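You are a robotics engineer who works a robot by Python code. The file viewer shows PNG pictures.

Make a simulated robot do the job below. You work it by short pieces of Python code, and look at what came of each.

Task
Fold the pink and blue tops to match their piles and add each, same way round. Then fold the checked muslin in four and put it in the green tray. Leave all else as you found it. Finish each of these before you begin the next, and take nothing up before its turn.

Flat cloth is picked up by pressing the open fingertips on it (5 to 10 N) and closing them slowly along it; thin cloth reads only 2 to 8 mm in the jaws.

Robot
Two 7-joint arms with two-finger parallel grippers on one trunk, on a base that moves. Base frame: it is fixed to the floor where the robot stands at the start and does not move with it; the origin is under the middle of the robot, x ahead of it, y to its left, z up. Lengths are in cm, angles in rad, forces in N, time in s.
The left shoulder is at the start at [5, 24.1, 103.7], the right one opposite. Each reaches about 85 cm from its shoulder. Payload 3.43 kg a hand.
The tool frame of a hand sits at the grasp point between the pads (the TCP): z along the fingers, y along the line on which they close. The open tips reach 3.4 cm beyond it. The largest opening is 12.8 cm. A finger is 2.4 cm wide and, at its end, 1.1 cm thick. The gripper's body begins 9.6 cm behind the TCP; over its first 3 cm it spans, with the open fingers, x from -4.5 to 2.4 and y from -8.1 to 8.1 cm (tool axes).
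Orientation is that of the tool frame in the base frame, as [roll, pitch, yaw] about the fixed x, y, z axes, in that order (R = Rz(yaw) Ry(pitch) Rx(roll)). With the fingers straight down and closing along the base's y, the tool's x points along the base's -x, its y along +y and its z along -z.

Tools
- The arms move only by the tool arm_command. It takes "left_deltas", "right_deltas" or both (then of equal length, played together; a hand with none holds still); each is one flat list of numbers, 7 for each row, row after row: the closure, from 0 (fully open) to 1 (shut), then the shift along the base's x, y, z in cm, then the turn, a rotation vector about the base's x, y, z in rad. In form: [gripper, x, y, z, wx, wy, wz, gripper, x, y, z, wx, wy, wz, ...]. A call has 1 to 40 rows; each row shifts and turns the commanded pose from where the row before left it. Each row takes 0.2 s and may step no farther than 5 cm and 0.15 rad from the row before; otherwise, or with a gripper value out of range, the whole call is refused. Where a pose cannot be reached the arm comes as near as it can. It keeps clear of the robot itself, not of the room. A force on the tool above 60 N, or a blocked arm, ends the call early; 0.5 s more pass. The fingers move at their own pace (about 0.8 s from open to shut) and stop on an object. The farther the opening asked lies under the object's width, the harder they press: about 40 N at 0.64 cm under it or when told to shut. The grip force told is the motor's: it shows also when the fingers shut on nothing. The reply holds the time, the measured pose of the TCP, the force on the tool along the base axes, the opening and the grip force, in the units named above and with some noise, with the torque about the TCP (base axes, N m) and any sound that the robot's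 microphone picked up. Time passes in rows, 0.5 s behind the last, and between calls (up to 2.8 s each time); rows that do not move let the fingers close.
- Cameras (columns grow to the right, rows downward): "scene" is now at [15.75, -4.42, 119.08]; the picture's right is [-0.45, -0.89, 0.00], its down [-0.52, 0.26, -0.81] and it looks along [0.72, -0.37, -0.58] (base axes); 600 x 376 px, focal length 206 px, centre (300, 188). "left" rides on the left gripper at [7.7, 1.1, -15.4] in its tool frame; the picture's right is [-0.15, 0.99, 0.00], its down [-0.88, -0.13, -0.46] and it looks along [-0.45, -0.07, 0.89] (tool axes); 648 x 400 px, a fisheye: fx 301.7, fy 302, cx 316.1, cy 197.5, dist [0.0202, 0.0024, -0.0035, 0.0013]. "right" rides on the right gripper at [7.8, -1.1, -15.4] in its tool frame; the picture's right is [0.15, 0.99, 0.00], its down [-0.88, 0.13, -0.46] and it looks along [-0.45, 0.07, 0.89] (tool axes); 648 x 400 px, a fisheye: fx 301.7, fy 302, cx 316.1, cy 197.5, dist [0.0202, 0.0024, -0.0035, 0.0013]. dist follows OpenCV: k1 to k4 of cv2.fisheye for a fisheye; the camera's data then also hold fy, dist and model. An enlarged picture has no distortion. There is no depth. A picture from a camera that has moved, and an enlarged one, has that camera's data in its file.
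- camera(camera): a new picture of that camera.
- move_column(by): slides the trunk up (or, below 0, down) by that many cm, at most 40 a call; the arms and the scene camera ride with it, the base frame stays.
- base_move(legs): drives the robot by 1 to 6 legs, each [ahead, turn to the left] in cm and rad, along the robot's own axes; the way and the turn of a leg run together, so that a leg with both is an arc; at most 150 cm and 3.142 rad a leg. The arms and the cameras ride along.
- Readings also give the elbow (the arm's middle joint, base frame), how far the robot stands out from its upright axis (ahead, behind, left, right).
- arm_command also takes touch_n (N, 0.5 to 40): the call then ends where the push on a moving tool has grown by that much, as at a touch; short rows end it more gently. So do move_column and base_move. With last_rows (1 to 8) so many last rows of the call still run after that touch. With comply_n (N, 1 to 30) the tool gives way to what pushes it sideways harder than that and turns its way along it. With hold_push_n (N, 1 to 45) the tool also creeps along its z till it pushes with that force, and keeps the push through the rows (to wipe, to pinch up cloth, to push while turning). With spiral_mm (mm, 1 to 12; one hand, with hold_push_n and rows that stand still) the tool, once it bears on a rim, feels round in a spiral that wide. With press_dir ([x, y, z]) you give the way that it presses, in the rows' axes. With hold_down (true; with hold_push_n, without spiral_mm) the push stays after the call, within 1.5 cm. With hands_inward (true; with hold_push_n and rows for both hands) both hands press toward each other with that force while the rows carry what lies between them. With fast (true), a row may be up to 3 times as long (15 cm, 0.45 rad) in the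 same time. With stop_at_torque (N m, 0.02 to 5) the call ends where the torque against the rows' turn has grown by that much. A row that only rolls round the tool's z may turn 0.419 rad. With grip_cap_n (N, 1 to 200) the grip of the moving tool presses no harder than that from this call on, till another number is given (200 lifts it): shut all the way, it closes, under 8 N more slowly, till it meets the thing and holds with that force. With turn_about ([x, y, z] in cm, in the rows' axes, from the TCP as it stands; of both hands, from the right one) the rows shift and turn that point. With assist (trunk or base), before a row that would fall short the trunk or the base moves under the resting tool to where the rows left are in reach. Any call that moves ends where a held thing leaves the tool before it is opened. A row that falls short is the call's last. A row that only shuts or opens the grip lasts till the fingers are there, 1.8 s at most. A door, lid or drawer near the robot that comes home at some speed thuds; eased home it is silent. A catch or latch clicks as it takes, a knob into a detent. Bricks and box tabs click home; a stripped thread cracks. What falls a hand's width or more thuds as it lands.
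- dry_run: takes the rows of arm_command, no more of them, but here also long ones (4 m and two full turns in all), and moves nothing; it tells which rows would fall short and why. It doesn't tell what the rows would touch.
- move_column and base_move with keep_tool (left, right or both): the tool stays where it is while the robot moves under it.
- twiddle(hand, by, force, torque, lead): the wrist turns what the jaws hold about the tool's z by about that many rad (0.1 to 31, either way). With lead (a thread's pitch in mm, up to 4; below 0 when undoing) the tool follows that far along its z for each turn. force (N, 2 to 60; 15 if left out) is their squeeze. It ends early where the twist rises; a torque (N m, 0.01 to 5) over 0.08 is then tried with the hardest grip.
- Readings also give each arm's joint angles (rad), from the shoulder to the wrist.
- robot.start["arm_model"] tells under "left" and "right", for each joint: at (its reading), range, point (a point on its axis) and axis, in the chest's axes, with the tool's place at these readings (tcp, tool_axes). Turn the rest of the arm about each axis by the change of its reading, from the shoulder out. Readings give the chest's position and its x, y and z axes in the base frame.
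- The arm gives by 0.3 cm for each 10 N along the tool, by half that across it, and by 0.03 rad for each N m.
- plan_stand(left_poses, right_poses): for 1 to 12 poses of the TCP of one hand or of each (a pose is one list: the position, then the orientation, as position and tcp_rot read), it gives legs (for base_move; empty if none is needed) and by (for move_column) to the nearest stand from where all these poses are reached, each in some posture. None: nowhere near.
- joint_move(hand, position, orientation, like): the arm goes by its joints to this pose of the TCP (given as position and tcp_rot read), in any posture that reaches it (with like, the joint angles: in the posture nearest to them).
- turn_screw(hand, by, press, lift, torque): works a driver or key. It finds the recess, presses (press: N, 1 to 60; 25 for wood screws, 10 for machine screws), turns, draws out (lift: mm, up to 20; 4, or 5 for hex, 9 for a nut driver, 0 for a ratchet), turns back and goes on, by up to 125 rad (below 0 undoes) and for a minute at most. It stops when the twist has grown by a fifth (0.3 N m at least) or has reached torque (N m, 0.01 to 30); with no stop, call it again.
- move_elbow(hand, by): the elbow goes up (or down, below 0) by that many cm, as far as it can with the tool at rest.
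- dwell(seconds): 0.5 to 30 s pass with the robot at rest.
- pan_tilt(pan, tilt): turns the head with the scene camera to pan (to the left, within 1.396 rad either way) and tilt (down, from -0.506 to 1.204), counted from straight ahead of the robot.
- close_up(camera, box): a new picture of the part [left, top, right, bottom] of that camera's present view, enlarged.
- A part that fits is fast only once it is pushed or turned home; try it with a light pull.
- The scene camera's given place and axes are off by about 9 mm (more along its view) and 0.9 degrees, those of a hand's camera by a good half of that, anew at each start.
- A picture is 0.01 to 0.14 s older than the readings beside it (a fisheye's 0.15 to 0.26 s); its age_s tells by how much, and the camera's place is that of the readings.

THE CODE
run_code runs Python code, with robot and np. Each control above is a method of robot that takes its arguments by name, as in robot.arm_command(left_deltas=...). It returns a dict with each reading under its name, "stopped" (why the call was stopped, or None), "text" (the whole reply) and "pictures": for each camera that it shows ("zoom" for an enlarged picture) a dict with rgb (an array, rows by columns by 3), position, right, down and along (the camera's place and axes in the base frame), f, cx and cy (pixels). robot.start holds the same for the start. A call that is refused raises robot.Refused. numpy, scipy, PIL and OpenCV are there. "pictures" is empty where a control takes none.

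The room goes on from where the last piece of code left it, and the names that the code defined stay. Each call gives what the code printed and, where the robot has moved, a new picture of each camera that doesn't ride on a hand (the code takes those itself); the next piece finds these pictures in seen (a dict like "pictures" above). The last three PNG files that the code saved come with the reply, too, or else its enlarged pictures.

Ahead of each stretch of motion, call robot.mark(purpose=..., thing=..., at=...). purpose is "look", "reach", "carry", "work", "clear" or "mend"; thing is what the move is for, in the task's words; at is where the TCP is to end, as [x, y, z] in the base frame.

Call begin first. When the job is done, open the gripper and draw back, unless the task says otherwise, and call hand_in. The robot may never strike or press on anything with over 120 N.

Request:
begin()

```text
The code runs in /workdir/runs/start0.
time_s: 0.0
left_position: [43.78, -4.95, 95.87]
left_tcp_rot: [-3.142, 0.0, 3.142]
left_contact_force: [0.0, 0.0, 0.0]
left_ft_torque: [0.0, 0.0, 0.0]
left_finger_gap: 12.8
left_grasp_force: 0.1
left_joint angles: [1.979, 0.031, -1.602, 1.3, -1.171, 1.662, -1.861]
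left_elbow: [33.5, 23.1, 116.0]
right_position: [27.9, -38.2, 100.63]
right_tcp_rot: [-3.142, 0.0, -3.142]
right_contact_force: [0.0, 0.0, 0.0]
right_ft_torque: [0.0, 0.0, 0.0]
right_finger_gap: 12.8
right_grasp_force: 0.0
right_joint angles: [0.368, 2.065, 0.103, 2.1, -0.911, 1.73, -2.627]
right_elbow: [1.5, -51.3, 118.3]
trunk travel left (down, up): [-20.8, 19.3]
robot x, y, heading: [0.08, -0.07, -0.001]
stands out: [48.0, 28.0, 30.0, 59.0]
chest position: [-0.0, -0.0, 103.67]
chest axes: [[1.0, 0.0, 0.0], [0.0, 1.0, 0.0], [0.0, 0.0, 1.0]]
head pan, tilt: [-0.468, 0.623]
at 0 s; pictures: scene
```

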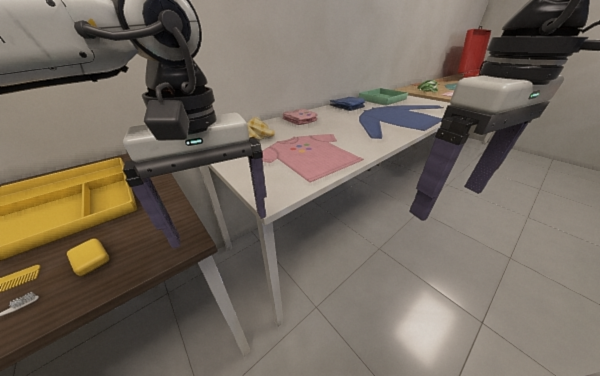

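```python
from PIL import Image
import json
print({k:(v if k not in('pictures','text') else '') for k,v in robot.start.items()})
p=robot.start['pictures']['scene']
print({k:v for k,v in p.items() if k!='rgb'})
r=robot.close_up(camera='scene',box=[230,70,470,220])
print(r['text'])
r=robot.camera(camera='left'); Image.fromarray(r['pictures']['left']['rgb']).save('l.png')
r=robot.camera(camera='right'); Image.fromarray(r['pictures']['right']['rgb']).save('r.png')
r=robot.close_up(camera='scene',box=[230,70,470,220]); Image.fromarray(r['pictures']['zoom']['rgb']).save('z.png')
print({k:v for k,v in r['pictures']['zoom'].items() if k!='rgb'}, r['pictures']['zoom']['rgb'].shape)
```

```text
{'stopped': None, 'text': '', 'time_s': 0.0, 'left_position': [43.78, -4.95, 95.87], 'left_tcp_rot': [-3.142, 0.0, 3.142], 'left_contact_force': [0.0, 0.0, 0.0], 'left_ft_torque': [0.0, 0.0, 0.0], 'left_finger_gap': 12.8, 'left_grasp_force': 0.1, 'left_joint angles': [1.979, 0.031, -1.602, 1.3, -1.171, 1.662, -1.861], 'left_elbow': [33.5, 23.1, 116.0], 'right_position': [27.9, -38.2, 100.63], 'right_tcp_rot': [-3.142, 0.0, -3.142], 'right_contact_force': [0.0, 0.0, 0.0], 'right_ft_torque': [0.0, 0.0, 0.0], 'right_finger_gap': 12.8, 'right_grasp_force': 0.0, 'right_joint angles': [0.368, 2.065, 0.103, 2.1, -0.911, 1.73, -2.627], 'right_elbow': [1.5, -51.3, 118.3], 'trunk travel left (down, up)': [-20.8, 19.3], 'robot x, y, heading': [0.08, -0.07, -0.001], 'stands out': [48.0, 28.0, 30.0, 59.0], 'chest position': [-0.0, -0.0, 103.67], 'chest axes': [[1.0, 0.0, 0.0], [0.0, 1.0, 0.0], [0.0, 0.0, 1.0]], 'head pan, tilt': [-0.468, 0.623], 'pictures': '', 'arm_model': {'left': {'at': [1.98008, 0.03124, -1.60186, 1.30027, -1.17077, 1.6619, -1.86], 'range': [[-1.15192, 2.96706], [-0.40143, 2.56563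], [-2.56563, 2.56563], [0.03491, 2.51327], [-2.86234, 2.86234], [-2.00713, 2.00713], [-3.00197, 3.00197]], 'point': [[5.0, 17.67, 0.0], [5.0, 24.11, 0.0], [13.53, 24.41, 3.7], [33.51, 23.09, 12.3], [37.99, 14.52, 13.94], [43.79, -4.95, 15.8], [43.79, -4.95, 10.3]], 'axis': [[0.0, -1.0, 0.0], [-0.3979, 0.0, 0.9174], [-0.917, -0.0313, -0.3977], [0.3968, 0.031, -0.9174], [-0.2846, 0.9543, -0.0909], [0.9583, 0.2857, -0.0004], [0.0004, 0.0001, 1.0]], 'slides': [False, False, False, False, False, False, False], 'tcp': [43.78, -4.95, -7.8], 'tool_axes': [[-1.0, -0.0006, 0.0004], [-0.0006, 1.0, -0.0001], [-0.0004, -0.0001, -1.0]]}, 'right': {'at': [0.36861, 2.06472, 0.10228, 2.10033, -0.91176, 1.72927, -2.62655], 'range': [[-1.15192, 2.96706], [-0.40143, 2.56563], [-2.56563, 2.56563], [0.03491, 2.51327], [-2.86234, 2.86234], [-2.00713, 2.00713], [-3.00197, 3.00197]], 'point': [[5.0, -17.68, 0.0], [5.0, -24.12, 0.0], [3.41, -32.3, 4.11], [1.5, -51.31, 14.59], [10.35, -48.11, 17.32], [27.88, -38.19, 20.55], [27.88, -38.19, 15.05]], 'axis': [[0.0, -1.0, 0.0], [-0.9328, 0.0, -0.3604], [-0.1708, -0.8805, 0.4422], [-0.4108, 0.4716, 0.7803], [0.8592, 0.4865, 0.1583], [-0.4927, 0.8702, -0.0005], [0.0007, -0.0002, -1.0]], 'slides': [False, False, False, False, False, False, False], 'tcp': [27.9, -38.19, -3.05], 'tool_axes': [[-1.0, -0.0001, -0.0007], [-0.0001, 1.0, -0.0002], [0.0007, -0.0002, -1.0]]}}}
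{'position': array([ 15.75,  -4.42, 119.08]), 'right': array([-0.4511, -0.8925,  0.    ]), 'down': array([-0.521 ,  0.2633, -0.812 ]), 'along': array([ 0.7247, -0.3662, -0.5837]), 'f': 205.8, 'cx': 300.0, 'cy': 188.0, 'age_s': 0.032}
2.50 times; it has an f, cx and cy of its own
{'position': array([ 15.75,  -4.42, 119.08]), 'right': array([-0.4511, -0.8925,  0.    ]), 'down': array([-0.521 ,  0.2633, -0.812 ]), 'along': array([ 0.7247, -0.3662, -0.5837]), 'f': 514.4, 'cx': 175.0, 'cy': 295.5, 'age_s': 0.032} (376, 600, 3)
at 0 s; pictures: l.png, r.png, z.png
```

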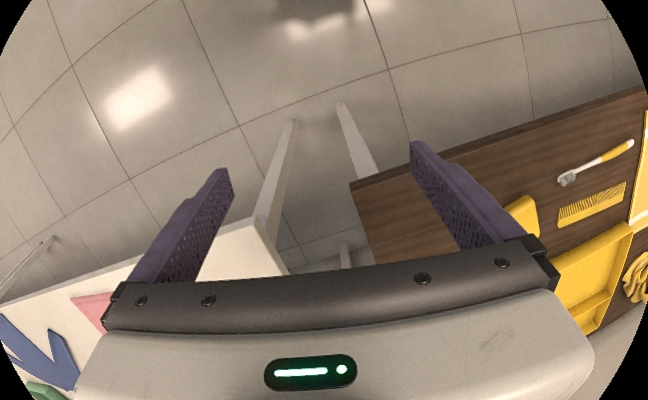

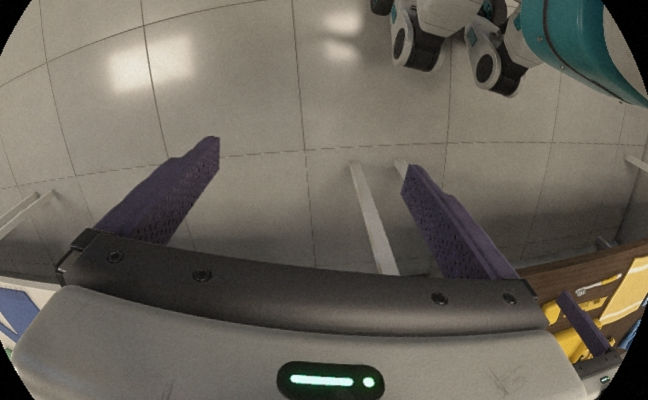

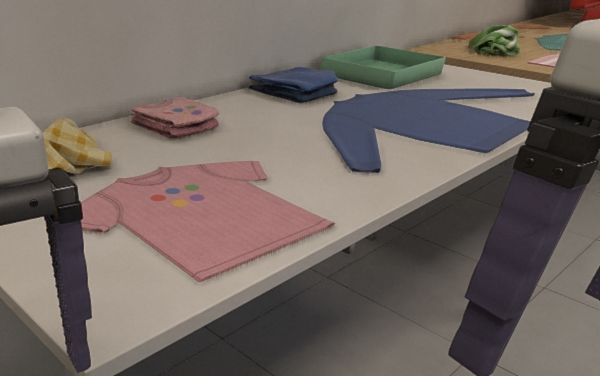

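```python
def zoom(box,name,cam='scene'):
    r=robot.close_up(camera=cam,box=box); p=r['pictures']['zoom']; Image.fromarray(p['rgb']).save(name); return p
z1=zoom([270,95,340,139],'a.png')
z2=zoom([320,80,410,136],'b.png')
z3=zoom([180,100,420,376],'c.png')
print({k:v for k,v in z3.items() if k!='rgb'},z3['rgb'].shape)
def ray(p,u,v):
    d=np.array(p['along'])+(u-p['cx'])/p['f']*np.array(p['right'])+(v-p['cy'])/p['f']*np.array(p['down'])
    return np.array(p['position']),d
def hit(p,u,v,z):
    o,d=ray(p,u,v); return o+d*(z-o[2])/d[2]
p=robot.start['pictures']['scene']
print('foot',hit(p,280,324,0), hit(p,246,353,0),hit(p,229,248,0))
for z in (70,72,75,78,80):
    print(z,hit(p,264,220,z),hit(p,440,130,z))
```

```text
{'position': array([ 15.75,  -4.42, 119.08]), 'right': array([-0.4511, -0.8925,  0.    ]), 'down': array([-0.521 ,  0.2633, -0.812 ]), 'along': array([ 0.7247, -0.3662, -0.5837]), 'f': 280.3, 'cx': 300.0, 'cy': 119.9, 'age_s': 0.032} (376, 600, 3)
foot [ 6.08441240e+01 -1.56304395e+01  1.42108547e-14] [ 5.67722769e+01  3.20711397e+00 -1.42108547e-14] [121.47653093  -1.73892475   0.        ]
70 [ 65.70384288 -16.11256466  70.        ] [  93.8479665  -149.30576896   70.        ]
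72 [ 63.66823397 -15.63609503  72.        ] [  90.66549028 -143.40170339   72.        ]
75 [ 60.61482059 -14.92139059  75.        ] [  85.89177595 -134.54560505   75.        ]
78 [ 57.56140721 -14.20668615  78.        ] [  81.11806161 -125.6895067    78.        ]
80 [ 55.52579829 -13.73021652  80.        ] [  77.93558539 -119.78544114   80.        ]
at 0 s; pictures: a.png, b.png, c.png
```

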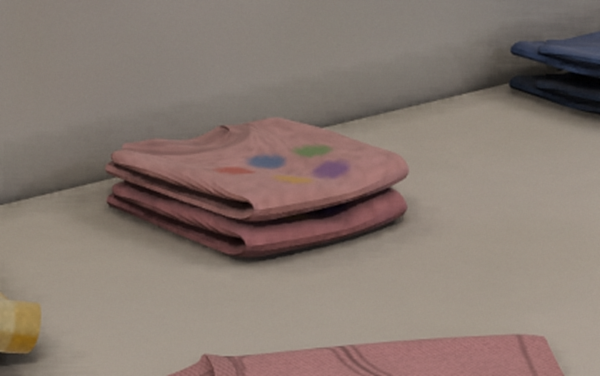

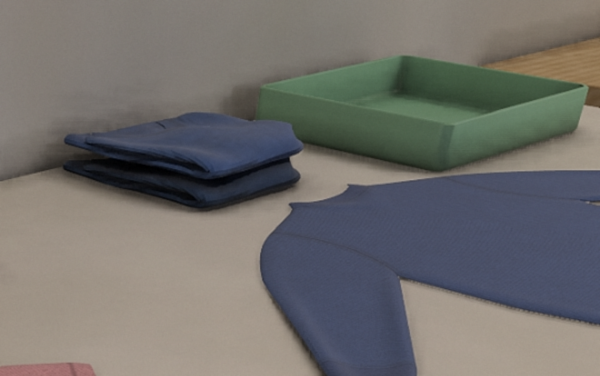

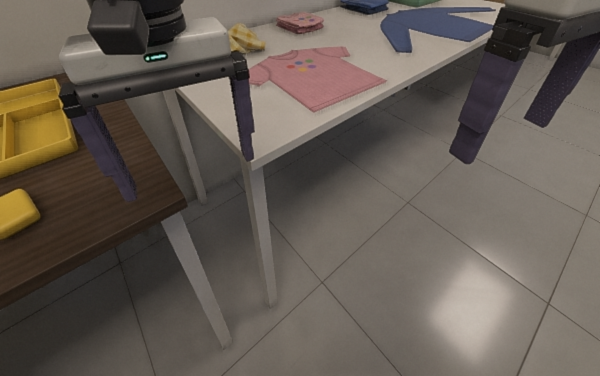

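```python
import cv2
from PIL import ImageDraw
def proj(p,P):
    P=np.asarray(P,float); d=P-np.array(p['position'])
    x=d@np.array(p['right']); y=d@np.array(p['down']); z=d@np.array(p['along'])
    if p.get('dist') is not None and p.get('model','') and 'fish' in str(p.get('model')):
        r=np.hypot(x,y); th=np.arctan2(r,z); k=p['dist']
        td=th*(1+k[0]*th**2+k[1]*th**4+k[2]*th**6+k[3]*th**8)
        s=td/np.maximum(r,1e-9)
        return p['cx']+p['f']*x*s, p['cy']+p.get('fy',p['f'])*y*s, z
    return p['cx']+p['f']*x/z, p['cy']+p['f']*y/z, z
def topview(p,z,xr,yr,s=6,name=None,grid=10,T=None):
    # picture up = +x, left = +y
    xs=np.arange(xr[1],xr[0],-1/s); ys=np.arange(yr[1],yr[0],-1/s)
    X,Y=np.meshgrid(xs,ys,indexing='ij')
    P=np.stack([X,Y,np.full_like(X,z)],-1)
    if T is not None: P=T(P)
    u,v,d=proj(p,P)
    u[d<=0]=-10
    im=cv2.remap(p['rgb'],u.astype(np.float32),v.astype(np.float32),cv2.INTER_CUBIC)
    if name:
        I=Image.fromarray(im); D=ImageDraw.Draw(I,'RGBA')
        if grid:
            for x in np.arange(np.ceil(xr[0]/grid)*grid,xr[1],grid):
                r=(xr[1]-x)*s; D.line([(0,r),(I.width,r)],fill=(255,255,0,70)); D.text((2,r-10),'%g'%x,fill=(255,0,0))
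            for y in np.arange(np.ceil(yr[0]/grid)*grid,yr[1],grid):
                c=(yr[1]-y)*s; D.line([(c,0),(c,I.height)],fill=(255,255,0,70)); D.text((c+2,2),'%g'%y,fill=(255,0,0))
        I.save(name)
    return im
z=zoom([170,60,490,260],'a.png')
topview(z,75,(40,170),(-180,20),5,'b.png');
```

```text
at 0 s; pictures: a.png, b.png
```

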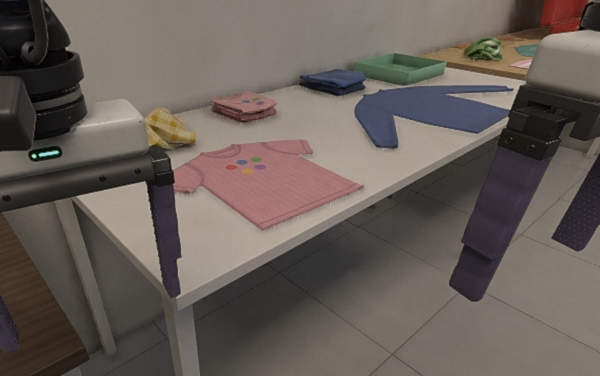

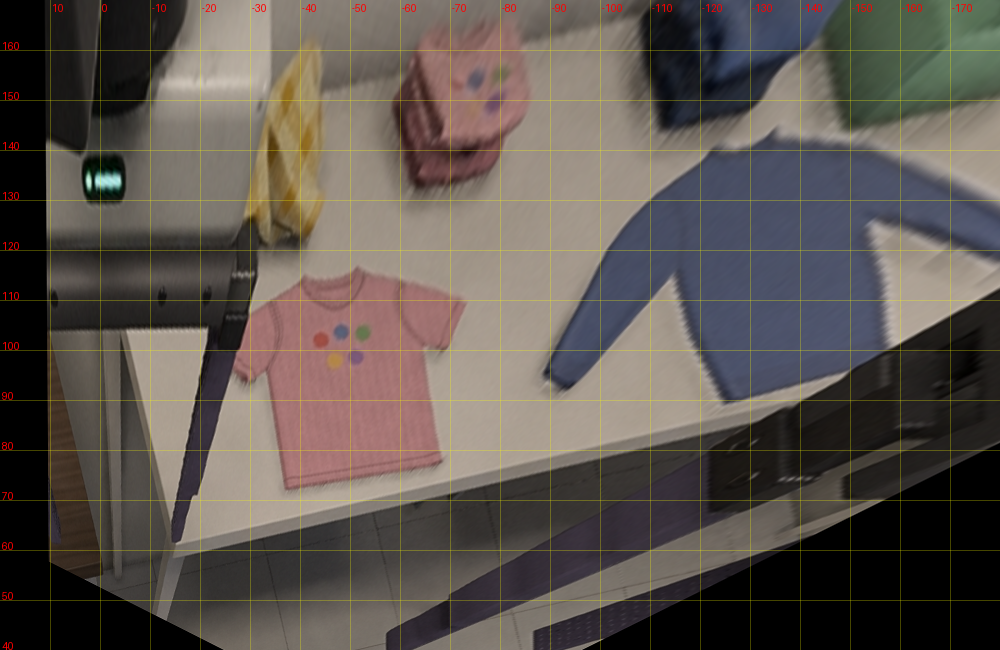

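```python
from scipy.spatial.transform import Rotation as Rot
r=robot.camera(camera='right'); pr=r['pictures']['right']; print({k:v for k,v in pr.items() if k!='rgb'})
zoom([330,0,648,200],'a.png','right')
zoom([200,0,450,150],'b.png','left')
zoom([232,100,292,145],'c.png')
h=0.22
n=np.array([np.cos(h),np.sin(h),0]); t=np.array([-np.sin(h),np.cos(h),0])
def tab(a,b,z): return n*(a+56.2)+t*b+np.array([0,0,z])
def Rdown(yaw,lean=0):
    return Rot.from_euler('z',yaw)*Rot.from_euler('y',-lean)*Rot.from_matrix(np.diag([-1,1,-1.]))
for a,lean in ((5,0),(45,0),(60,0),(60,0.7),(68,0.7),(75,0.7),(75,1.2)):
    e=list(Rdown(h,lean).as_euler('xyz'))
    r=robot.plan_stand(left_poses=[list(tab(a,-90,82))+e],right_poses=[list(tab(a,-108,82))+e])
    print(a,lean,r['text'])
```

```text
{'position': array([ 20.14, -39.3 , 116.  ]), 'right': array([-1.457e-01,  9.893e-01,  4.000e-04]), 'down': array([0.8807, 0.1295, 0.4557]), 'along': array([ 0.4508,  0.0668, -0.8901]), 'f': 301.7, 'cx': 316.1, 'cy': 197.5, 'fy': 302.0, 'dist': array([ 0.0202,  0.0024, -0.0035,  0.0013]), 'model': 'fisheye', 'age_s': 0.186}
5 0 legs: [[0.0, -0.927], [75.0, 0.0], [0.0, 0.927]]
by: 0.0
45 0 legs: None
by: None
60 0 legs: None
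by: None
60 0.7 legs: None
by: None
68 0.7 legs: None
by: None
75 0.7 legs: None
by: None
75 1.2 legs: None
by: None
at 0 s; pictures: scene, a.png, b.png, c.png
```

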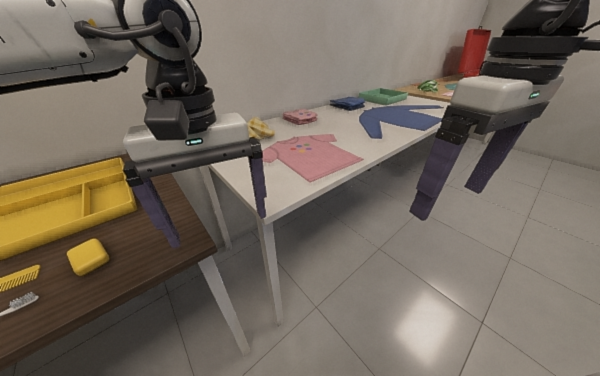

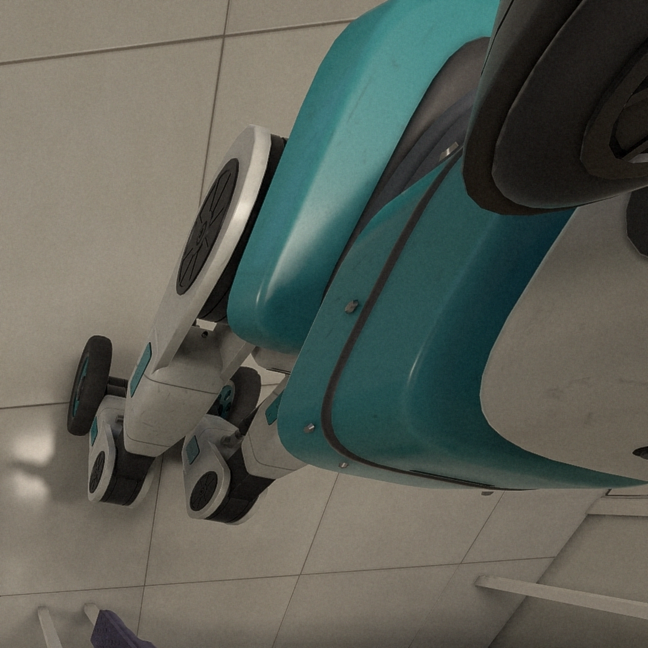

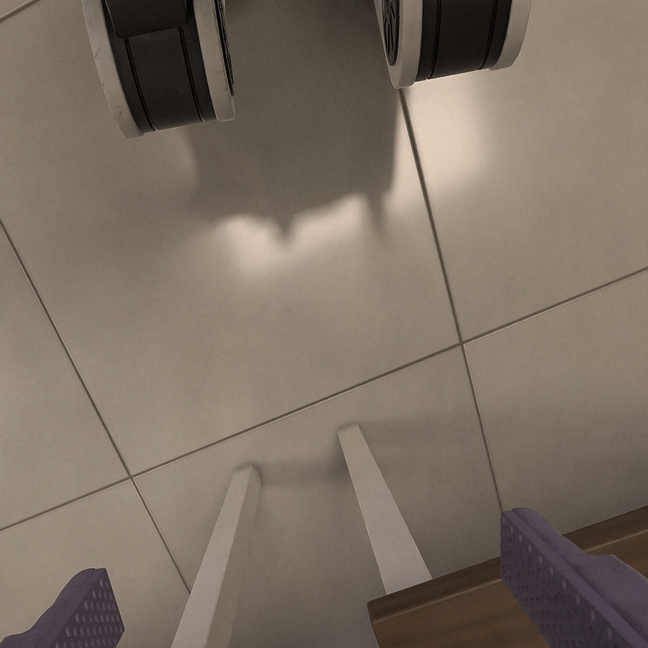

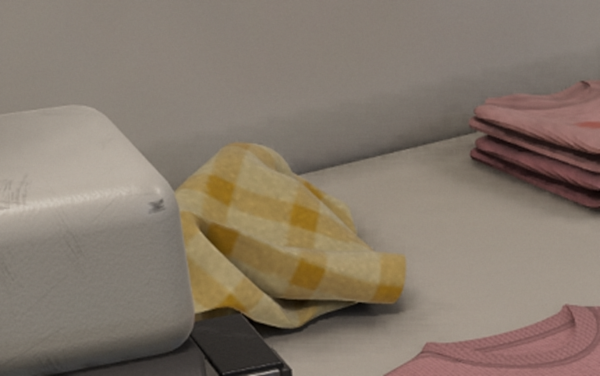

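```python
robot.mark(purpose='reach',thing='pink top',at=[82,-58,96])
r=robot.base_move(legs=[[0,-1.2],[58.2,0],[20.8,1.42]])
print(r['text'])
r=robot.pan_tilt(pan=-0.1,tilt=0.75)
print(r['text'])
```

```text
time_s: 9.8
left_position: [81.93, -61.42, 95.86]
left_tcp_rot: [3.142, 0.0, -2.963]
left_contact_force: [0.1, -0.1, 0.8]
left_ft_torque: [0.09, 0.18, -0.11]
left_finger_gap: 12.8
left_grasp_force: 0.0
left_joint angles: [1.979, 0.031, -1.6, 1.302, -1.171, 1.662, -1.859]
left_elbow: [66.9, -35.6, 115.9]
right_position: [72.19, -96.94, 100.6]
right_tcp_rot: [-3.142, 0.0, -2.964]
right_contact_force: [0.9, -1.9, -0.2]
right_ft_torque: [0.36, 0.16, 0.04]
right_finger_gap: 12.8
right_grasp_force: 0.0
right_joint angles: [0.368, 2.063, 0.103, 2.101, -0.913, 1.731, -2.625]
right_elbow: [48.6, -114.5, 118.2]
trunk travel left (down, up): [-20.8, 19.3]
robot x, y, heading: [38.13, -64.21, 0.178]
stands out: [48.0, 28.0, 30.0, 59.0]
chest position: [37.98, -64.27, 103.68]
chest axes: [[0.9843, 0.1767, 0.0003], [-0.1767, 0.9843, 0.0001], [-0.0003, -0.0001, 1.0]]
head pan, tilt: [-0.468, 0.623]
time_s: 11.1
left_position: [81.96, -61.4, 95.85]
left_tcp_rot: [3.142, 0.0, -2.963]
left_contact_force: [0.1, 0.0, 0.7]
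left_ft_torque: [0.08, 0.19, -0.11]
left_finger_gap: 12.8
left_grasp_force: 0.0
left_joint angles: [1.979, 0.031, -1.6, 1.302, -1.171, 1.662, -1.859]
left_elbow: [66.9, -35.6, 115.9]
right_position: [72.23, -96.92, 100.6]
right_tcp_rot: [-3.142, 0.0, -2.964]
right_contact_force: [1.0, -1.8, -0.3]
right_ft_torque: [0.35, 0.18, 0.04]
right_finger_gap: 12.8
right_grasp_force: 0.1
right_joint angles: [0.368, 2.063, 0.103, 2.101, -0.913, 1.73, -2.625]
right_elbow: [48.6, -114.5, 118.2]
trunk travel left (down, up): [-20.8, 19.3]
robot x, y, heading: [38.14, -64.21, 0.178]
stands out: [48.0, 28.0, 30.0, 59.0]
chest position: [38.01, -64.26, 103.67]
chest axes: [[0.9842, 0.177, 0.0], [-0.177, 0.9842, 0.0], [0.0, 0.0, 1.0]]
head pan, tilt: [-0.098, 0.75]
at 11 s; pictures: scene
```

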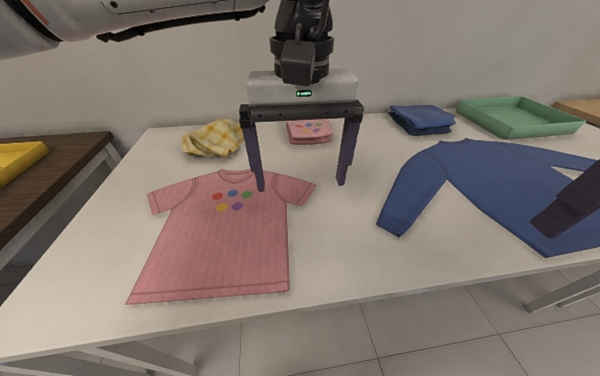

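```python
p1=seen['scene']; print({k:v for k,v in p1.items() if k!='rgb'})
zp=zoom([275,108,345,152],'a.png')
zb=zoom([380,92,465,145],'b.png')
topview(p1,75,(50,170),(-180,0),6,'c.png');
```

```text
{'position': array([ 54.09, -62.28, 117.87]), 'right': array([ 0.0796, -0.9968,  0.    ]), 'down': array([-0.6796, -0.0543, -0.7316]), 'along': array([ 0.7293,  0.0582, -0.6818]), 'f': 205.8, 'cx': 300.0, 'cy': 188.0, 'age_s': 0.047}
at 11 s; pictures: a.png, b.png, c.png
```

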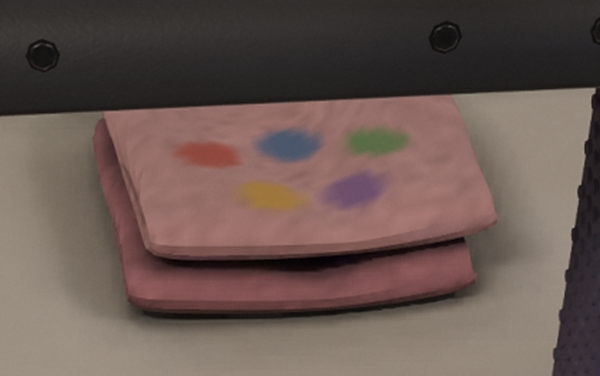

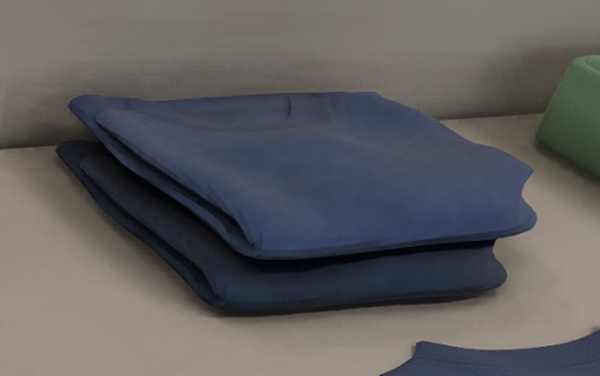

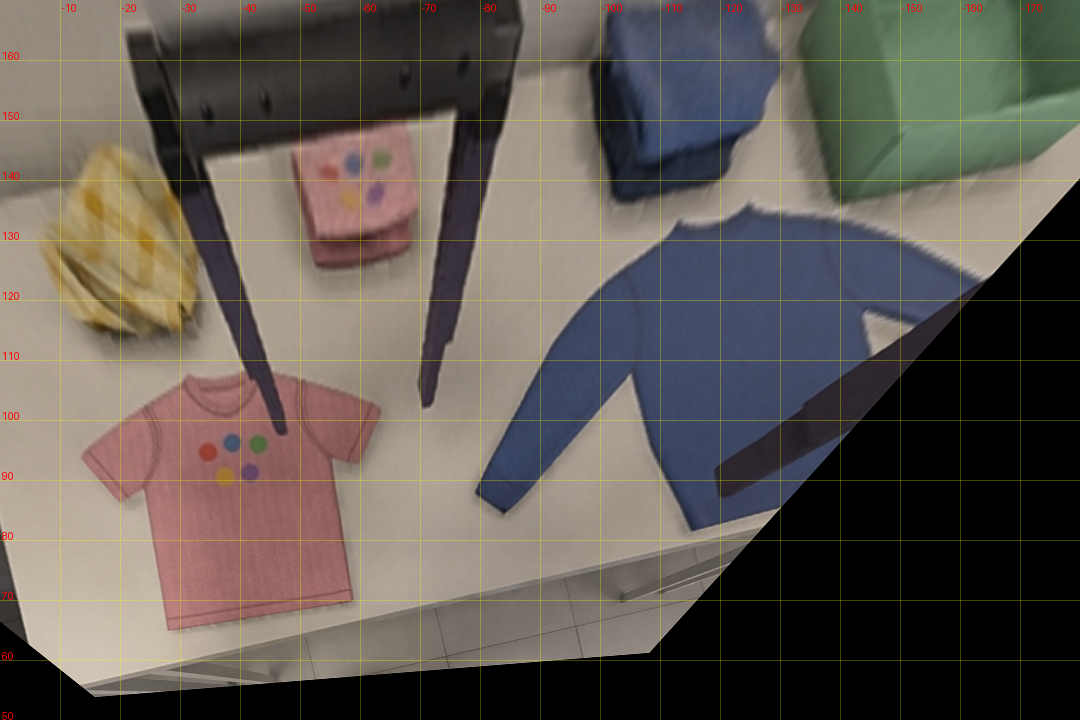

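```python
zs=zoom([115,150,335,310],'a.png')
r=robot.camera(camera='left'); pl=r['pictures']['left']; Image.fromarray(pl['rgb']).save('b.png')
r=robot.camera(camera='right'); pr=r['pictures']['right']; Image.fromarray(pr['rgb']).save('c.png')
# photo-consistency between first view (z) and this one around the print
for zz in np.arange(78,85,0.5):
    s1=(119.08-zz)/44.08
    cx,cy=15.75+(101-15.75)*s1,-4.42+(-48+4.42)*s1
    A=topview(z,zz,(cx-8,cx+8),(cy-9,cy+9),8).astype(np.float32)
    B=topview(zs,zz,(cx-16,cx+16),(cy-17,cy+17),8).astype(np.float32)
    m=cv2.matchTemplate(B,A,cv2.TM_CCOEFF_NORMED); _,mx,_,loc=cv2.minMaxLoc(m)
    print(zz,round(mx,2),(64-loc[1])/8,(64-loc[0])/8)
```

```text
78.0 0.64 -4.5 4.75
78.5 0.64 -4.0 4.0
79.0 0.63 -3.5 3.25
79.5 0.62 -3.0 2.5
80.0 0.62 -2.5 1.625
80.5 0.61 -2.0 0.875
81.0 0.61 -1.5 0.125
81.5 0.6 -1.0 -0.625
82.0 0.6 -0.5 -1.375
82.5 0.59 0.0 -2.125
83.0 0.58 0.5 -3.0
83.5 0.58 1.0 -3.75
84.0 0.57 1.625 -4.5
84.5 0.57 2.125 -5.25
at 11 s; pictures: a.png, b.png, c.png
```

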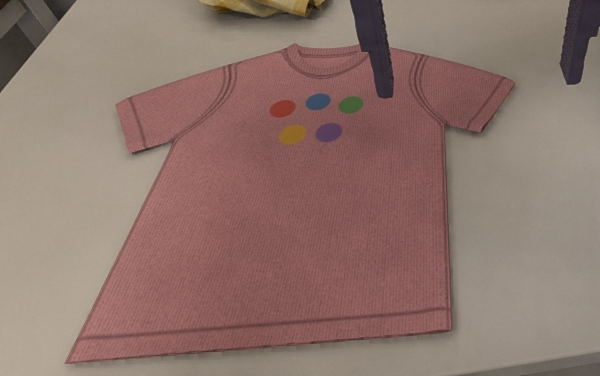

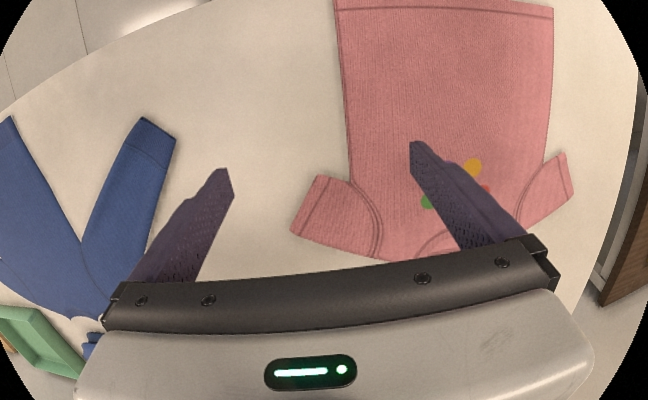

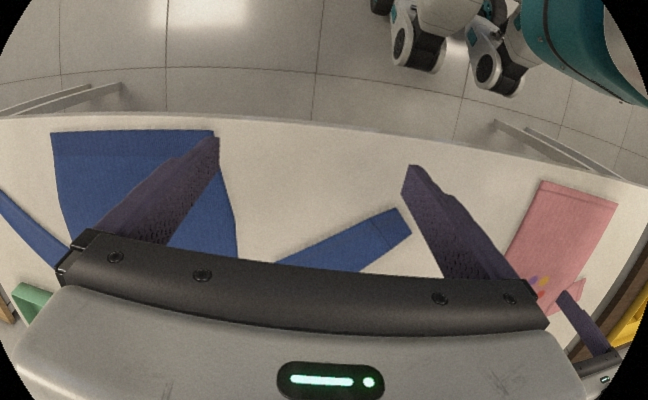

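```python
def ray(p,u,v):
    x=(u-p['cx'])/p['f']; y=(v-p['cy'])/p.get('fy',p['f'])
    if 'fish' in str(p.get('model','')):
        td=np.hypot(x,y); th=td; k=p['dist']
        for _ in range(20): th=td/(1+k[0]*th**2+k[1]*th**4+k[2]*th**6+k[3]*th**8)
        s=np.sin(th)/max(td,1e-9); c=np.array([x*s,y*s,np.cos(th)])
    else: c=np.array([x,y,1.])
    d=c[0]*np.array(p['right'])+c[1]*np.array(p['down'])+c[2]*np.array(p['along'])
    return np.array(p['position'],float),d/np.linalg.norm(d)
def tri(*obs):
    A=np.zeros((3,3)); b=np.zeros(3); rs=[ray(*o) for o in obs]
    for o,d in rs:
        M=np.eye(3)-np.outer(d,d); A+=M; b+=M@o
    X=np.linalg.solve(A,b)
    return X.round(2),[round(float(np.linalg.norm(np.cross(X-o,d))),2) for o,d in rs]
print('hemR L-R',tri((pl,335,-2),(pr,542,181)))
print('hemL L-R',tri((pl,554,8),(pr,618,204)))
print('cuff1 L-R',tri((pl,143,117),(pr,396,208)))
print('cuff2 L-R',tri((pl,176,139),(pr,412,232)))
print('bluehem L-R',tri((pl,10,116),(pr,213,130)))
print('hemL S-L',tri((zs,66,363),(pl,554,8)))
print('hemL S-R',tri((zs,66,363),(pr,618,204)))
print('hemR S-R',tri((zs,451,330),(pr,542,181)))
print('slv S-L',tri((zs,516,82),(pl,290,231)), tri((zs,481,131),(pl,318,175)))
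print('yellow S-L',tri((zs,292,134),(pl,472,167)))
print('cuff S-R',tri((p1,399,237),(pr,396,208)),tri((p1,376,224),(pr,412,232)))
for a,lean in ((35,0),(40,0),(45,0),(50,0),(60,0),(50,0.7),(60,0.7),(68,0.7),(68,1.2)):
    e=list(Rdown(h,lean).as_euler('xyz'))
    P=lambda b:list(n*(a+49.7)+t*b+np.array([0,0,86]))
    r=robot.plan_stand(left_poses=[P(-62)+e],right_poses=[P(-80)+e])
    print(a,lean,r['text'].replace('\n',' '))
```

```text
hemR L-R (array([ 68.12, -59.82,  79.36]), [0.0, 0.0])
hemL L-R (array([ 63.94, -33.1 ,  79.18]), [0.12, 0.12])
cuff1 L-R (array([ 80.54, -81.93,  79.02]), [0.12, 0.12])
cuff2 L-R (array([ 83.43, -77.71,  79.12]), [0.16, 0.16])
bluehem L-R (array([  77.77, -109.19,   78.81]), [0.03, 0.03])
hemL S-L (array([ 63.73, -32.11,  79.06]), [0.59, 0.59])
hemL S-R (array([ 64.13, -30.29,  77.62]), [0.14, 0.14])
hemR S-R (array([ 68.32, -59.23,  78.9 ]), [0.17, 0.17])
slv S-L (array([ 92.44, -63.64,  83.44]), [0.18, 0.18]) (array([ 86.16, -60.57,  82.33]), [0.37, 0.37])
yellow S-L (array([ 85.34, -41.69,  80.53]), [0.85, 0.85])
cuff S-R (array([ 80.97, -81.87,  79.25]), [0.38, 0.38]) (array([ 84.04, -77.52,  79.25]), [0.46, 0.46])
35 0 legs: [[7.5, 0.0]] by: 0.0
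40 0 legs: [[7.5, 0.0]] by: 0.0
45 0 legs: None by: None
50 0 legs: None by: None
60 0 legs: None by: None
50 0.7 legs: [[0.0, 0.785], [10.61, 0.0], [0.0, -0.785]] by: 0.0
60 0.7 legs: None by: None
68 0.7 legs: None by: None
68 1.2 legs: None by: None
at 11 s; pictures: scene
```

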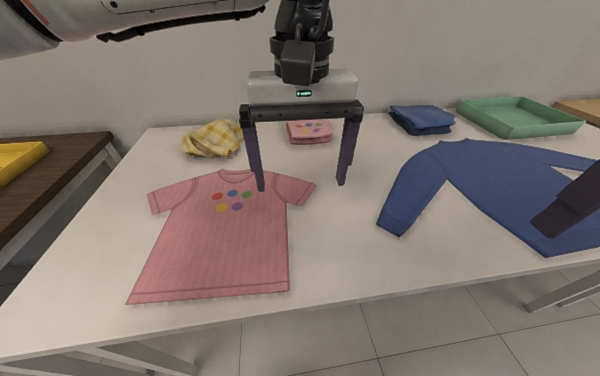

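```python
ZT=79.0
topview(p1,ZT,(45,160),(-170,0),6,'a.png');
topview(pl,ZT,(45,125),(-125,-15),8,'b.png',grid=5);
topview(pr,ZT,(45,125),(-160,-15),7,'c.png',grid=5);
```

```text
at 11 s; pictures: a.png, b.png, c.png
```

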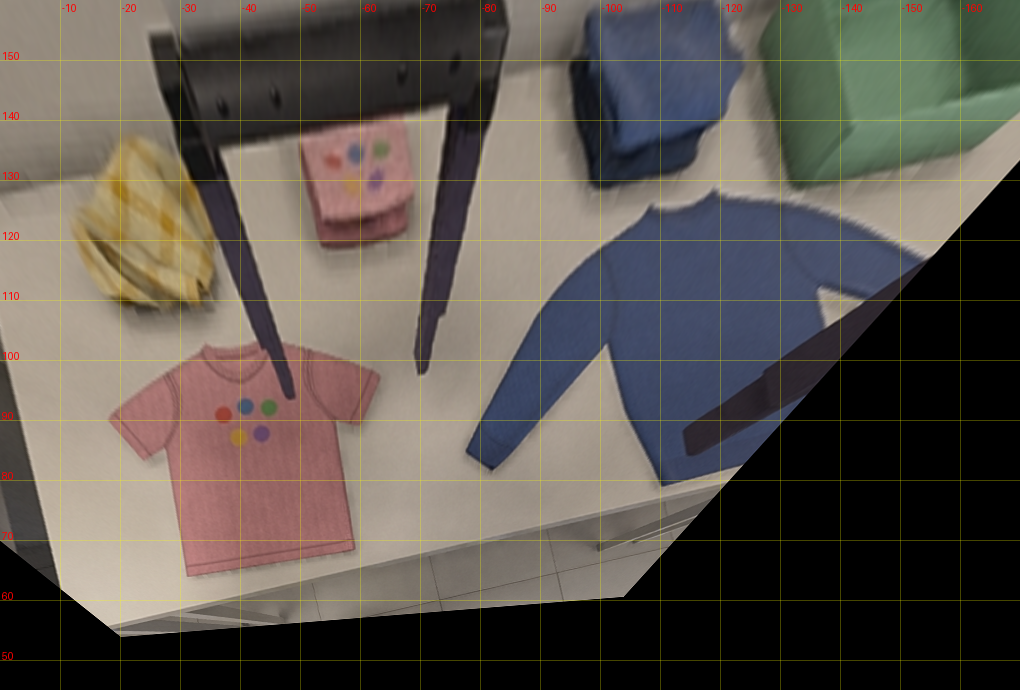

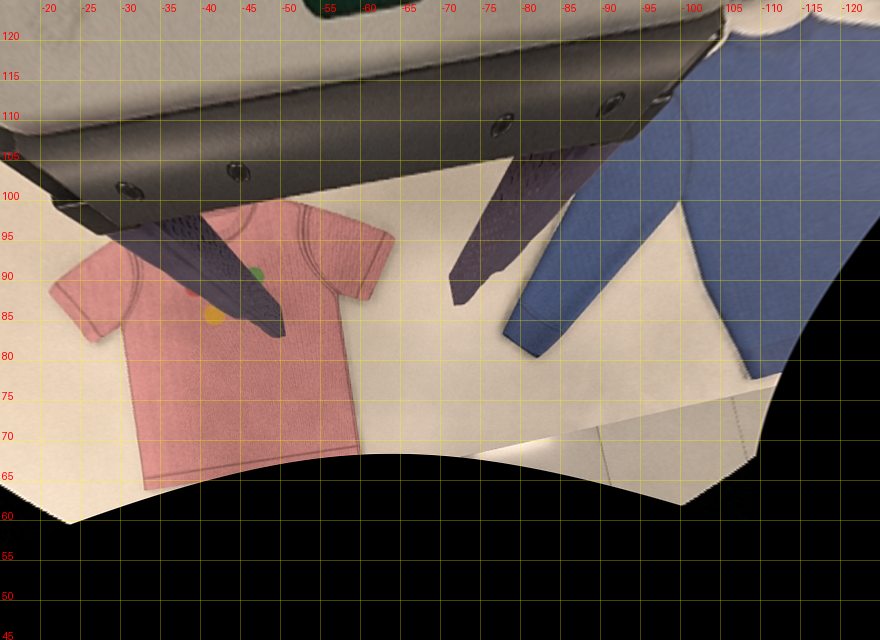

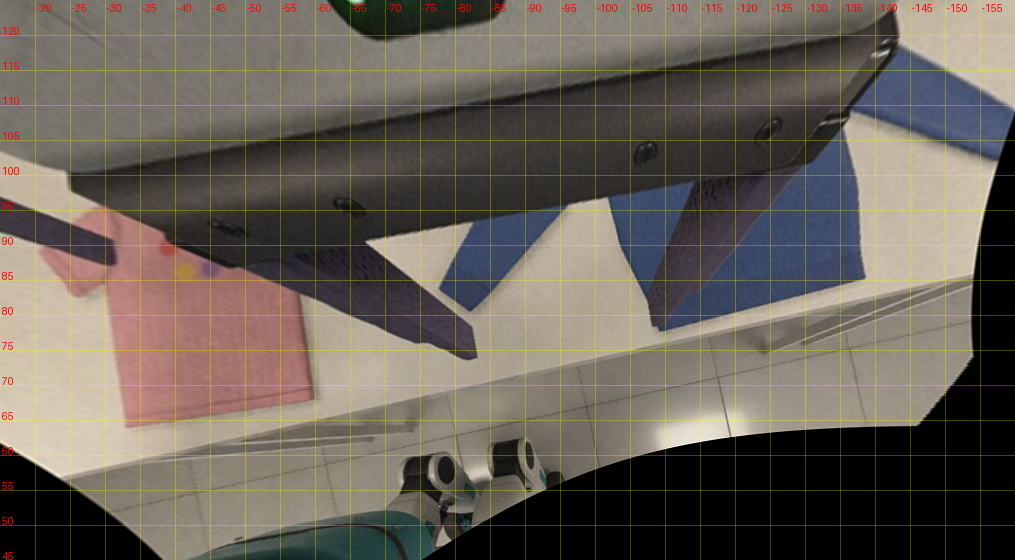

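```python
from scipy.optimize import least_squares
def corr(p,e):
    q=dict(p); B=np.stack([p['right'],p['down'],p['along']],1).astype(float)
    return q,B
# mount frames: correction is expressed in the un-zoomed camera axes
def apply_corr(p,e,B0=None):
    B=np.stack([p['right'],p['down'],p['along']],1).astype(float)
    if B0 is None: B0=B
    Rw=Rot.from_rotvec(B0@e[3:]).as_matrix()
    q=dict(p); q['position']=np.array(p['position'])+B0@e[:3]
    q['right'],q['down'],q['along']=(Rw@B).T
    return q
A_={'hemL':(187,576),'hemR':(355,549),'slt':(109,419),'slb':(145,459),'srt':(380,377),'srb':(359,425),'yel':(239,437),'red':(223,414),'pur':(261,433),'c1':(493,469),'c2':(466,451),'pit':(608,343),'bh':(661,486)}
B_={'hemL':(145,490),'slt':(49,291),'slb':(93,342),'srt':(395,237),'srb':(370,301),'yel':(214,315),'c1':(539,357),'c2':(503,334),'pit':(679,201),'bh':(752,379)}
C_={'hemL':(125,427),'hemR':(315,400),'yel':(185,272),'pur':(210,270),'red':(168,249),'c1':(471,311),'c2':(440,289),'bh':(659,331),'slb':(77,296)}
OBS=[]
for k,(c,r_) in A_.items(): OBS.append(('scene',p1,k,proj(p1,[160-r_/6,-c/6,ZT])[:2]))
for k,(c,r_) in B_.items(): OBS.append(('left',pl,k,proj(pl,[125-r_/8,-15-c/8,ZT])[:2]))
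for k,(c,r_) in C_.items(): OBS.append(('right',pr,k,proj(pr,[125-r_/7,-15-c/7,ZT])[:2]))
for k,uv in {'hemL':(262,229),'hemR':(364,187),'srt':(305,140),'srb':(313,153),'bh':(474,133),'pit':(394,118)}.items(): OBS.append(('scene0',z,k,uv))
keys=list(A_)
x0=np.concatenate([np.zeros(18),[79.0],np.zeros(3)]+[[160-A_[k][1]/6,-A_[k][0]/6] for k in keys])
def res(x):
    E={'scene':x[:6],'left':x[6:12],'right':x[12:18],'scene0':x[:6]}; out=[]
    for c,p,k,uv in OBS:
        i=keys.index(k); P=np.array([x[22+2*i],x[23+2*i],x[18]])
        if c=='scene0': P=Rot.from_euler('z',x[21]).apply(P)+[x[19],x[20],0]
        u,v,_=proj(apply_corr(p,E[c]),P); s=1.5 if c=='scene0' else 0.7
        out+=[(u-uv[0])/s,(v-uv[1])/s]
    out+=list(x[:3]/0.6)+list(x[3:6]/0.01)+list(x[6:9]/0.3)+list(x[9:12]/0.006)+list(x[12:15]/0.3)+list(x[15:18]/0.006)+[x[19]/1,x[20]/1,x[21]/0.01]
    return np.array(out)
S=least_squares(res,x0); x=S.x
np.set_printoptions(precision=3,suppress=True,linewidth=150)
print(x[:6],x[6:12],x[12:18],x[18:22],np.sqrt(np.mean(S.fun**2)))
print({k:x[22+2*i:24+2*i].round(1).tolist() for i,k in enumerate(keys)})
CE={'scene':x[:6].copy(),'left':x[6:12].copy(),'right':x[12:18].copy()}
```

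```text
[ 0.795  1.002  0.911 -0.001  0.004  0.004] [ 0.07   0.09  -0.278 -0.005 -0.002 -0.   ] [ 0.083  0.086 -0.02   0.     0.001 -0.002] [79.369  0.494 -0.679  0.003] 0.5971271387153407
{'hemL': [63.9, -33.3], 'hemR': [67.8, -60.2], 'slt': [88.7, -21.2], 'slb': [82.4, -26.8], 'srt': [95.5, -64.4], 'srb': [87.5, -61.2], 'yel': [85.8, -41.8], 'red': [89.2, -39.4], 'pur': [86.2, -45.3], 'c1': [80.5, -82.3], 'c2': [83.4, -77.9], 'pit': [100.1, -100.3], 'bh': [77.7, -109.0]}
at 11 s; pictures: none, as the robot has not moved
```

```python
ZT=79.2
h=0.221
n=np.array([np.cos(h),np.sin(h),0]); t=np.array([-np.sin(h),np.cos(h),0]); ez=np.array([0,0,1.])
O=np.array([62.9,-50,0.]); O=O+t*0
def W(P):
    P=np.asarray(P,float); return O+P[...,0:1]*n+P[...,1:2]*t+P[...,2:3]*ez
def Tb(P):
    d=np.asarray(P,float)-O; return np.stack([d@n,d@t,d@ez],-1)
def cam(c):
    return apply_corr(robot.camera(camera=c)['pictures'][c],CE[c])
def zoomc(box,name=None,c='scene'):
    p0=robot.camera(camera=c)['pictures'][c]; B0=np.stack([p0['right'],p0['down'],p0['along']],1)
    p=robot.close_up(camera=c,box=[int(v) for v in box])['pictures']['zoom']
    if name: Image.fromarray(p['rgb']).save(name)
    return apply_corr(p,CE[c],B0)
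def tv(p,ar,br,s=10,name='t.png',z=None,grid=5): return topview(p,ZT if z is None else z,ar,br,s,name,grid,T=W)
def hT(p,u,v,z=None): return Tb(hit(p,u,v,ZT if z is None else z)).round(1)
def mosaic(ar,br,s=10,name='t.png',z=None,grid=5,tile=150):
    # top view out of enlarged scene pictures
    z=ZT if z is None else z
    p0=cam('scene')
    xs=np.arange(ar[1],ar[0],-1/s); ys=np.arange(br[1],br[0],-1/s); X,Y=np.meshgrid(xs,ys,indexing='ij')
    P=W(np.stack([X,Y,np.full_like(X,z)],-1)); u,v,d=proj(p0,P)
    ok=(d>0)&(u>=0)&(u<600)&(v>=0)&(v<376)
    im=np.zeros(X.shape+(3,),np.uint8); th=int(tile*376/600)
    for u0 in range(int(u[ok].min()),int(u[ok].max())+1,tile-8):
        for v0 in range(int(v[ok].min()),int(v[ok].max())+1,th-8):
            m=ok&(u>=u0)&(u<u0+tile-8)&(v>=v0)&(v<v0+th-8)
            if not m.any(): continue
            l=min(max(u0-4,0),600-tile); tp=min(max(v0-4,0),376-th)
            q=robot.close_up(camera='scene',box=[l,tp,l+tile,tp+th])['pictures']['zoom']; q=apply_corr(q,CE['scene'])
            uu,vv,_=proj(q,P); im[m]=cv2.remap(q['rgb'],uu.astype(np.float32),vv.astype(np.float32),cv2.INTER_LINEAR)[m]
    I=Image.fromarray(im); D=ImageDraw.Draw(I,'RGBA')
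    if grid:
        for x in np.arange(np.ceil(ar[0]/grid)*grid,ar[1],grid):
            r=(ar[1]-x)*s; D.line([(0,r),(I.width,r)],fill=(255,255,0,50)); D.text((2,r-10),'%g'%x,fill=(255,0,0))
        for y in np.arange(np.ceil(br[0]/grid)*grid,br[1],grid):
            c=(br[1]-y)*s; D.line([(c,0),(c,I.height)],fill=(255,255,0,50)); D.text((c+2,2),'%g'%y,fill=(255,0,0))
    if name: I.save(name)
    return im
mosaic((-5,85),(-60,45),10,'a.png')
mosaic((-5,85),(-130,-25),10,'b.png')
print('robot',Tb([38.14,-64.21,0]))
```

```text
robot [-27.273  -8.437   0.   ]
at 11 s; pictures: a.png, b.png
```

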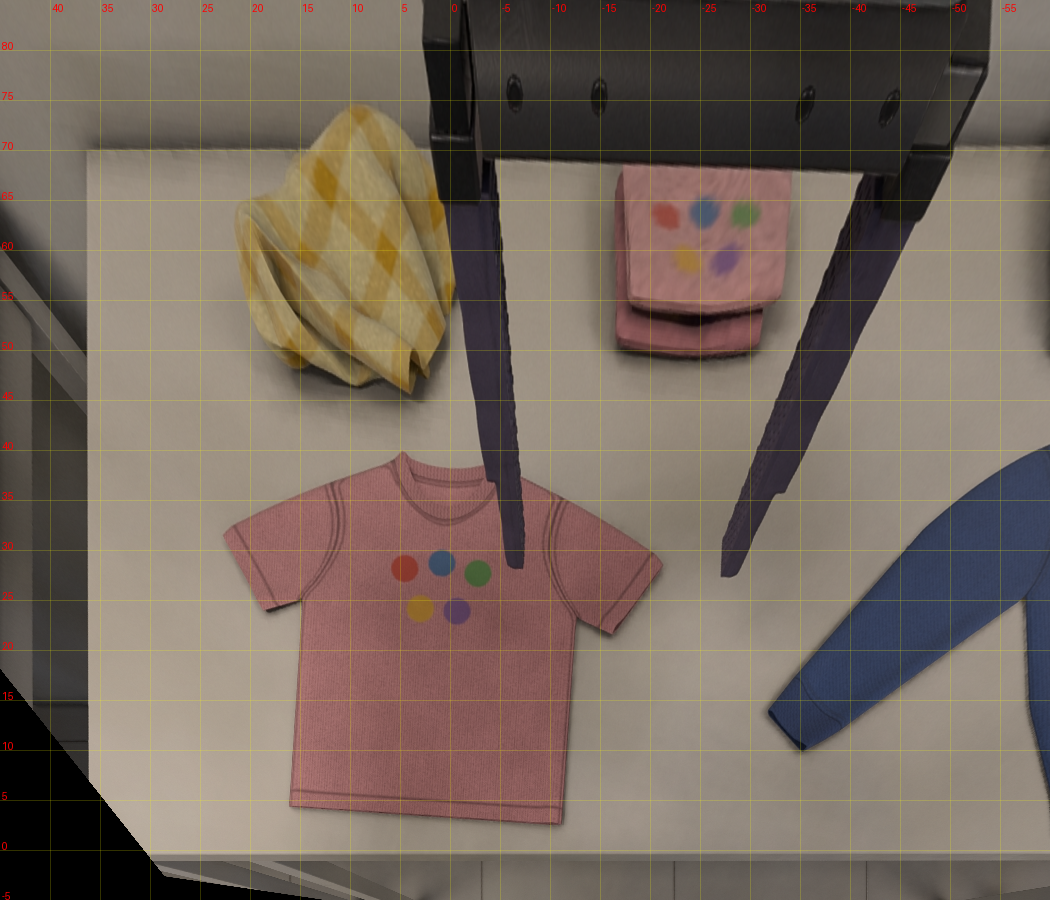

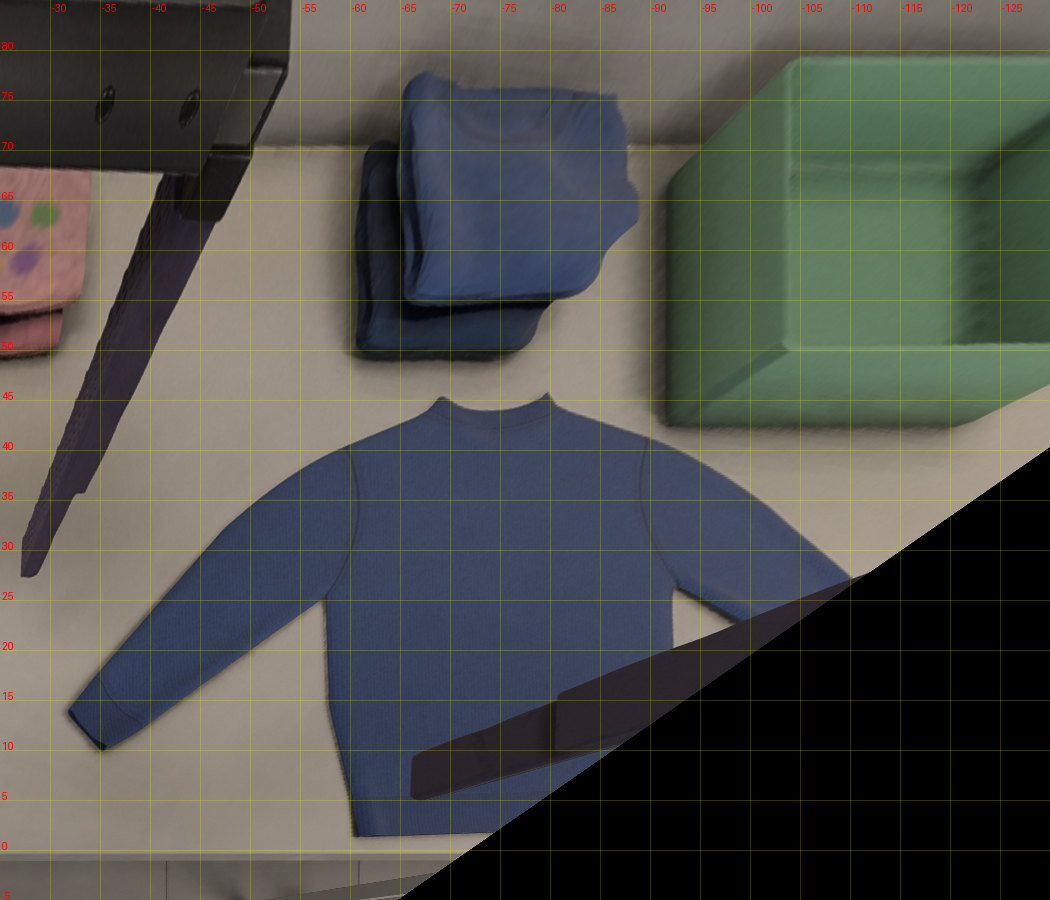

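```python
from scipy.spatial.transform import Slerp
from scipy.interpolate import PchipInterpolator
RT=Rot.from_euler('z',h)
def HR(yaw=0,fw=0,sd=0):
    # fingers down; yaw about vertical; fw: fingers point away from robot; sd: fingers point to the left (table axes)
    return RT*Rot.from_rotvec([sd,-fw,0])*Rot.from_euler('z',yaw)*Rot.from_matrix(np.diag([-1,1,-1.]))
def HL(yaw,lean):
    # lean about the closing axis (both tips stay level); lean>0: fingers point away from the camera side
    return RT*Rot.from_euler('z',yaw)*Rot.from_euler('y',-lean)*Rot.from_matrix(np.diag([-1,1,-1.]))
LAST={'r':None}
def state():
    return robot.camera(camera='scene')
r=state(); print([k for k in r])
last=robot.dwell.__doc__
print(r['text'])
```

```text
['stopped', 'text', 'taken', 'pictures']
taken
at 11 s; pictures: none, as the robot has not moved
```

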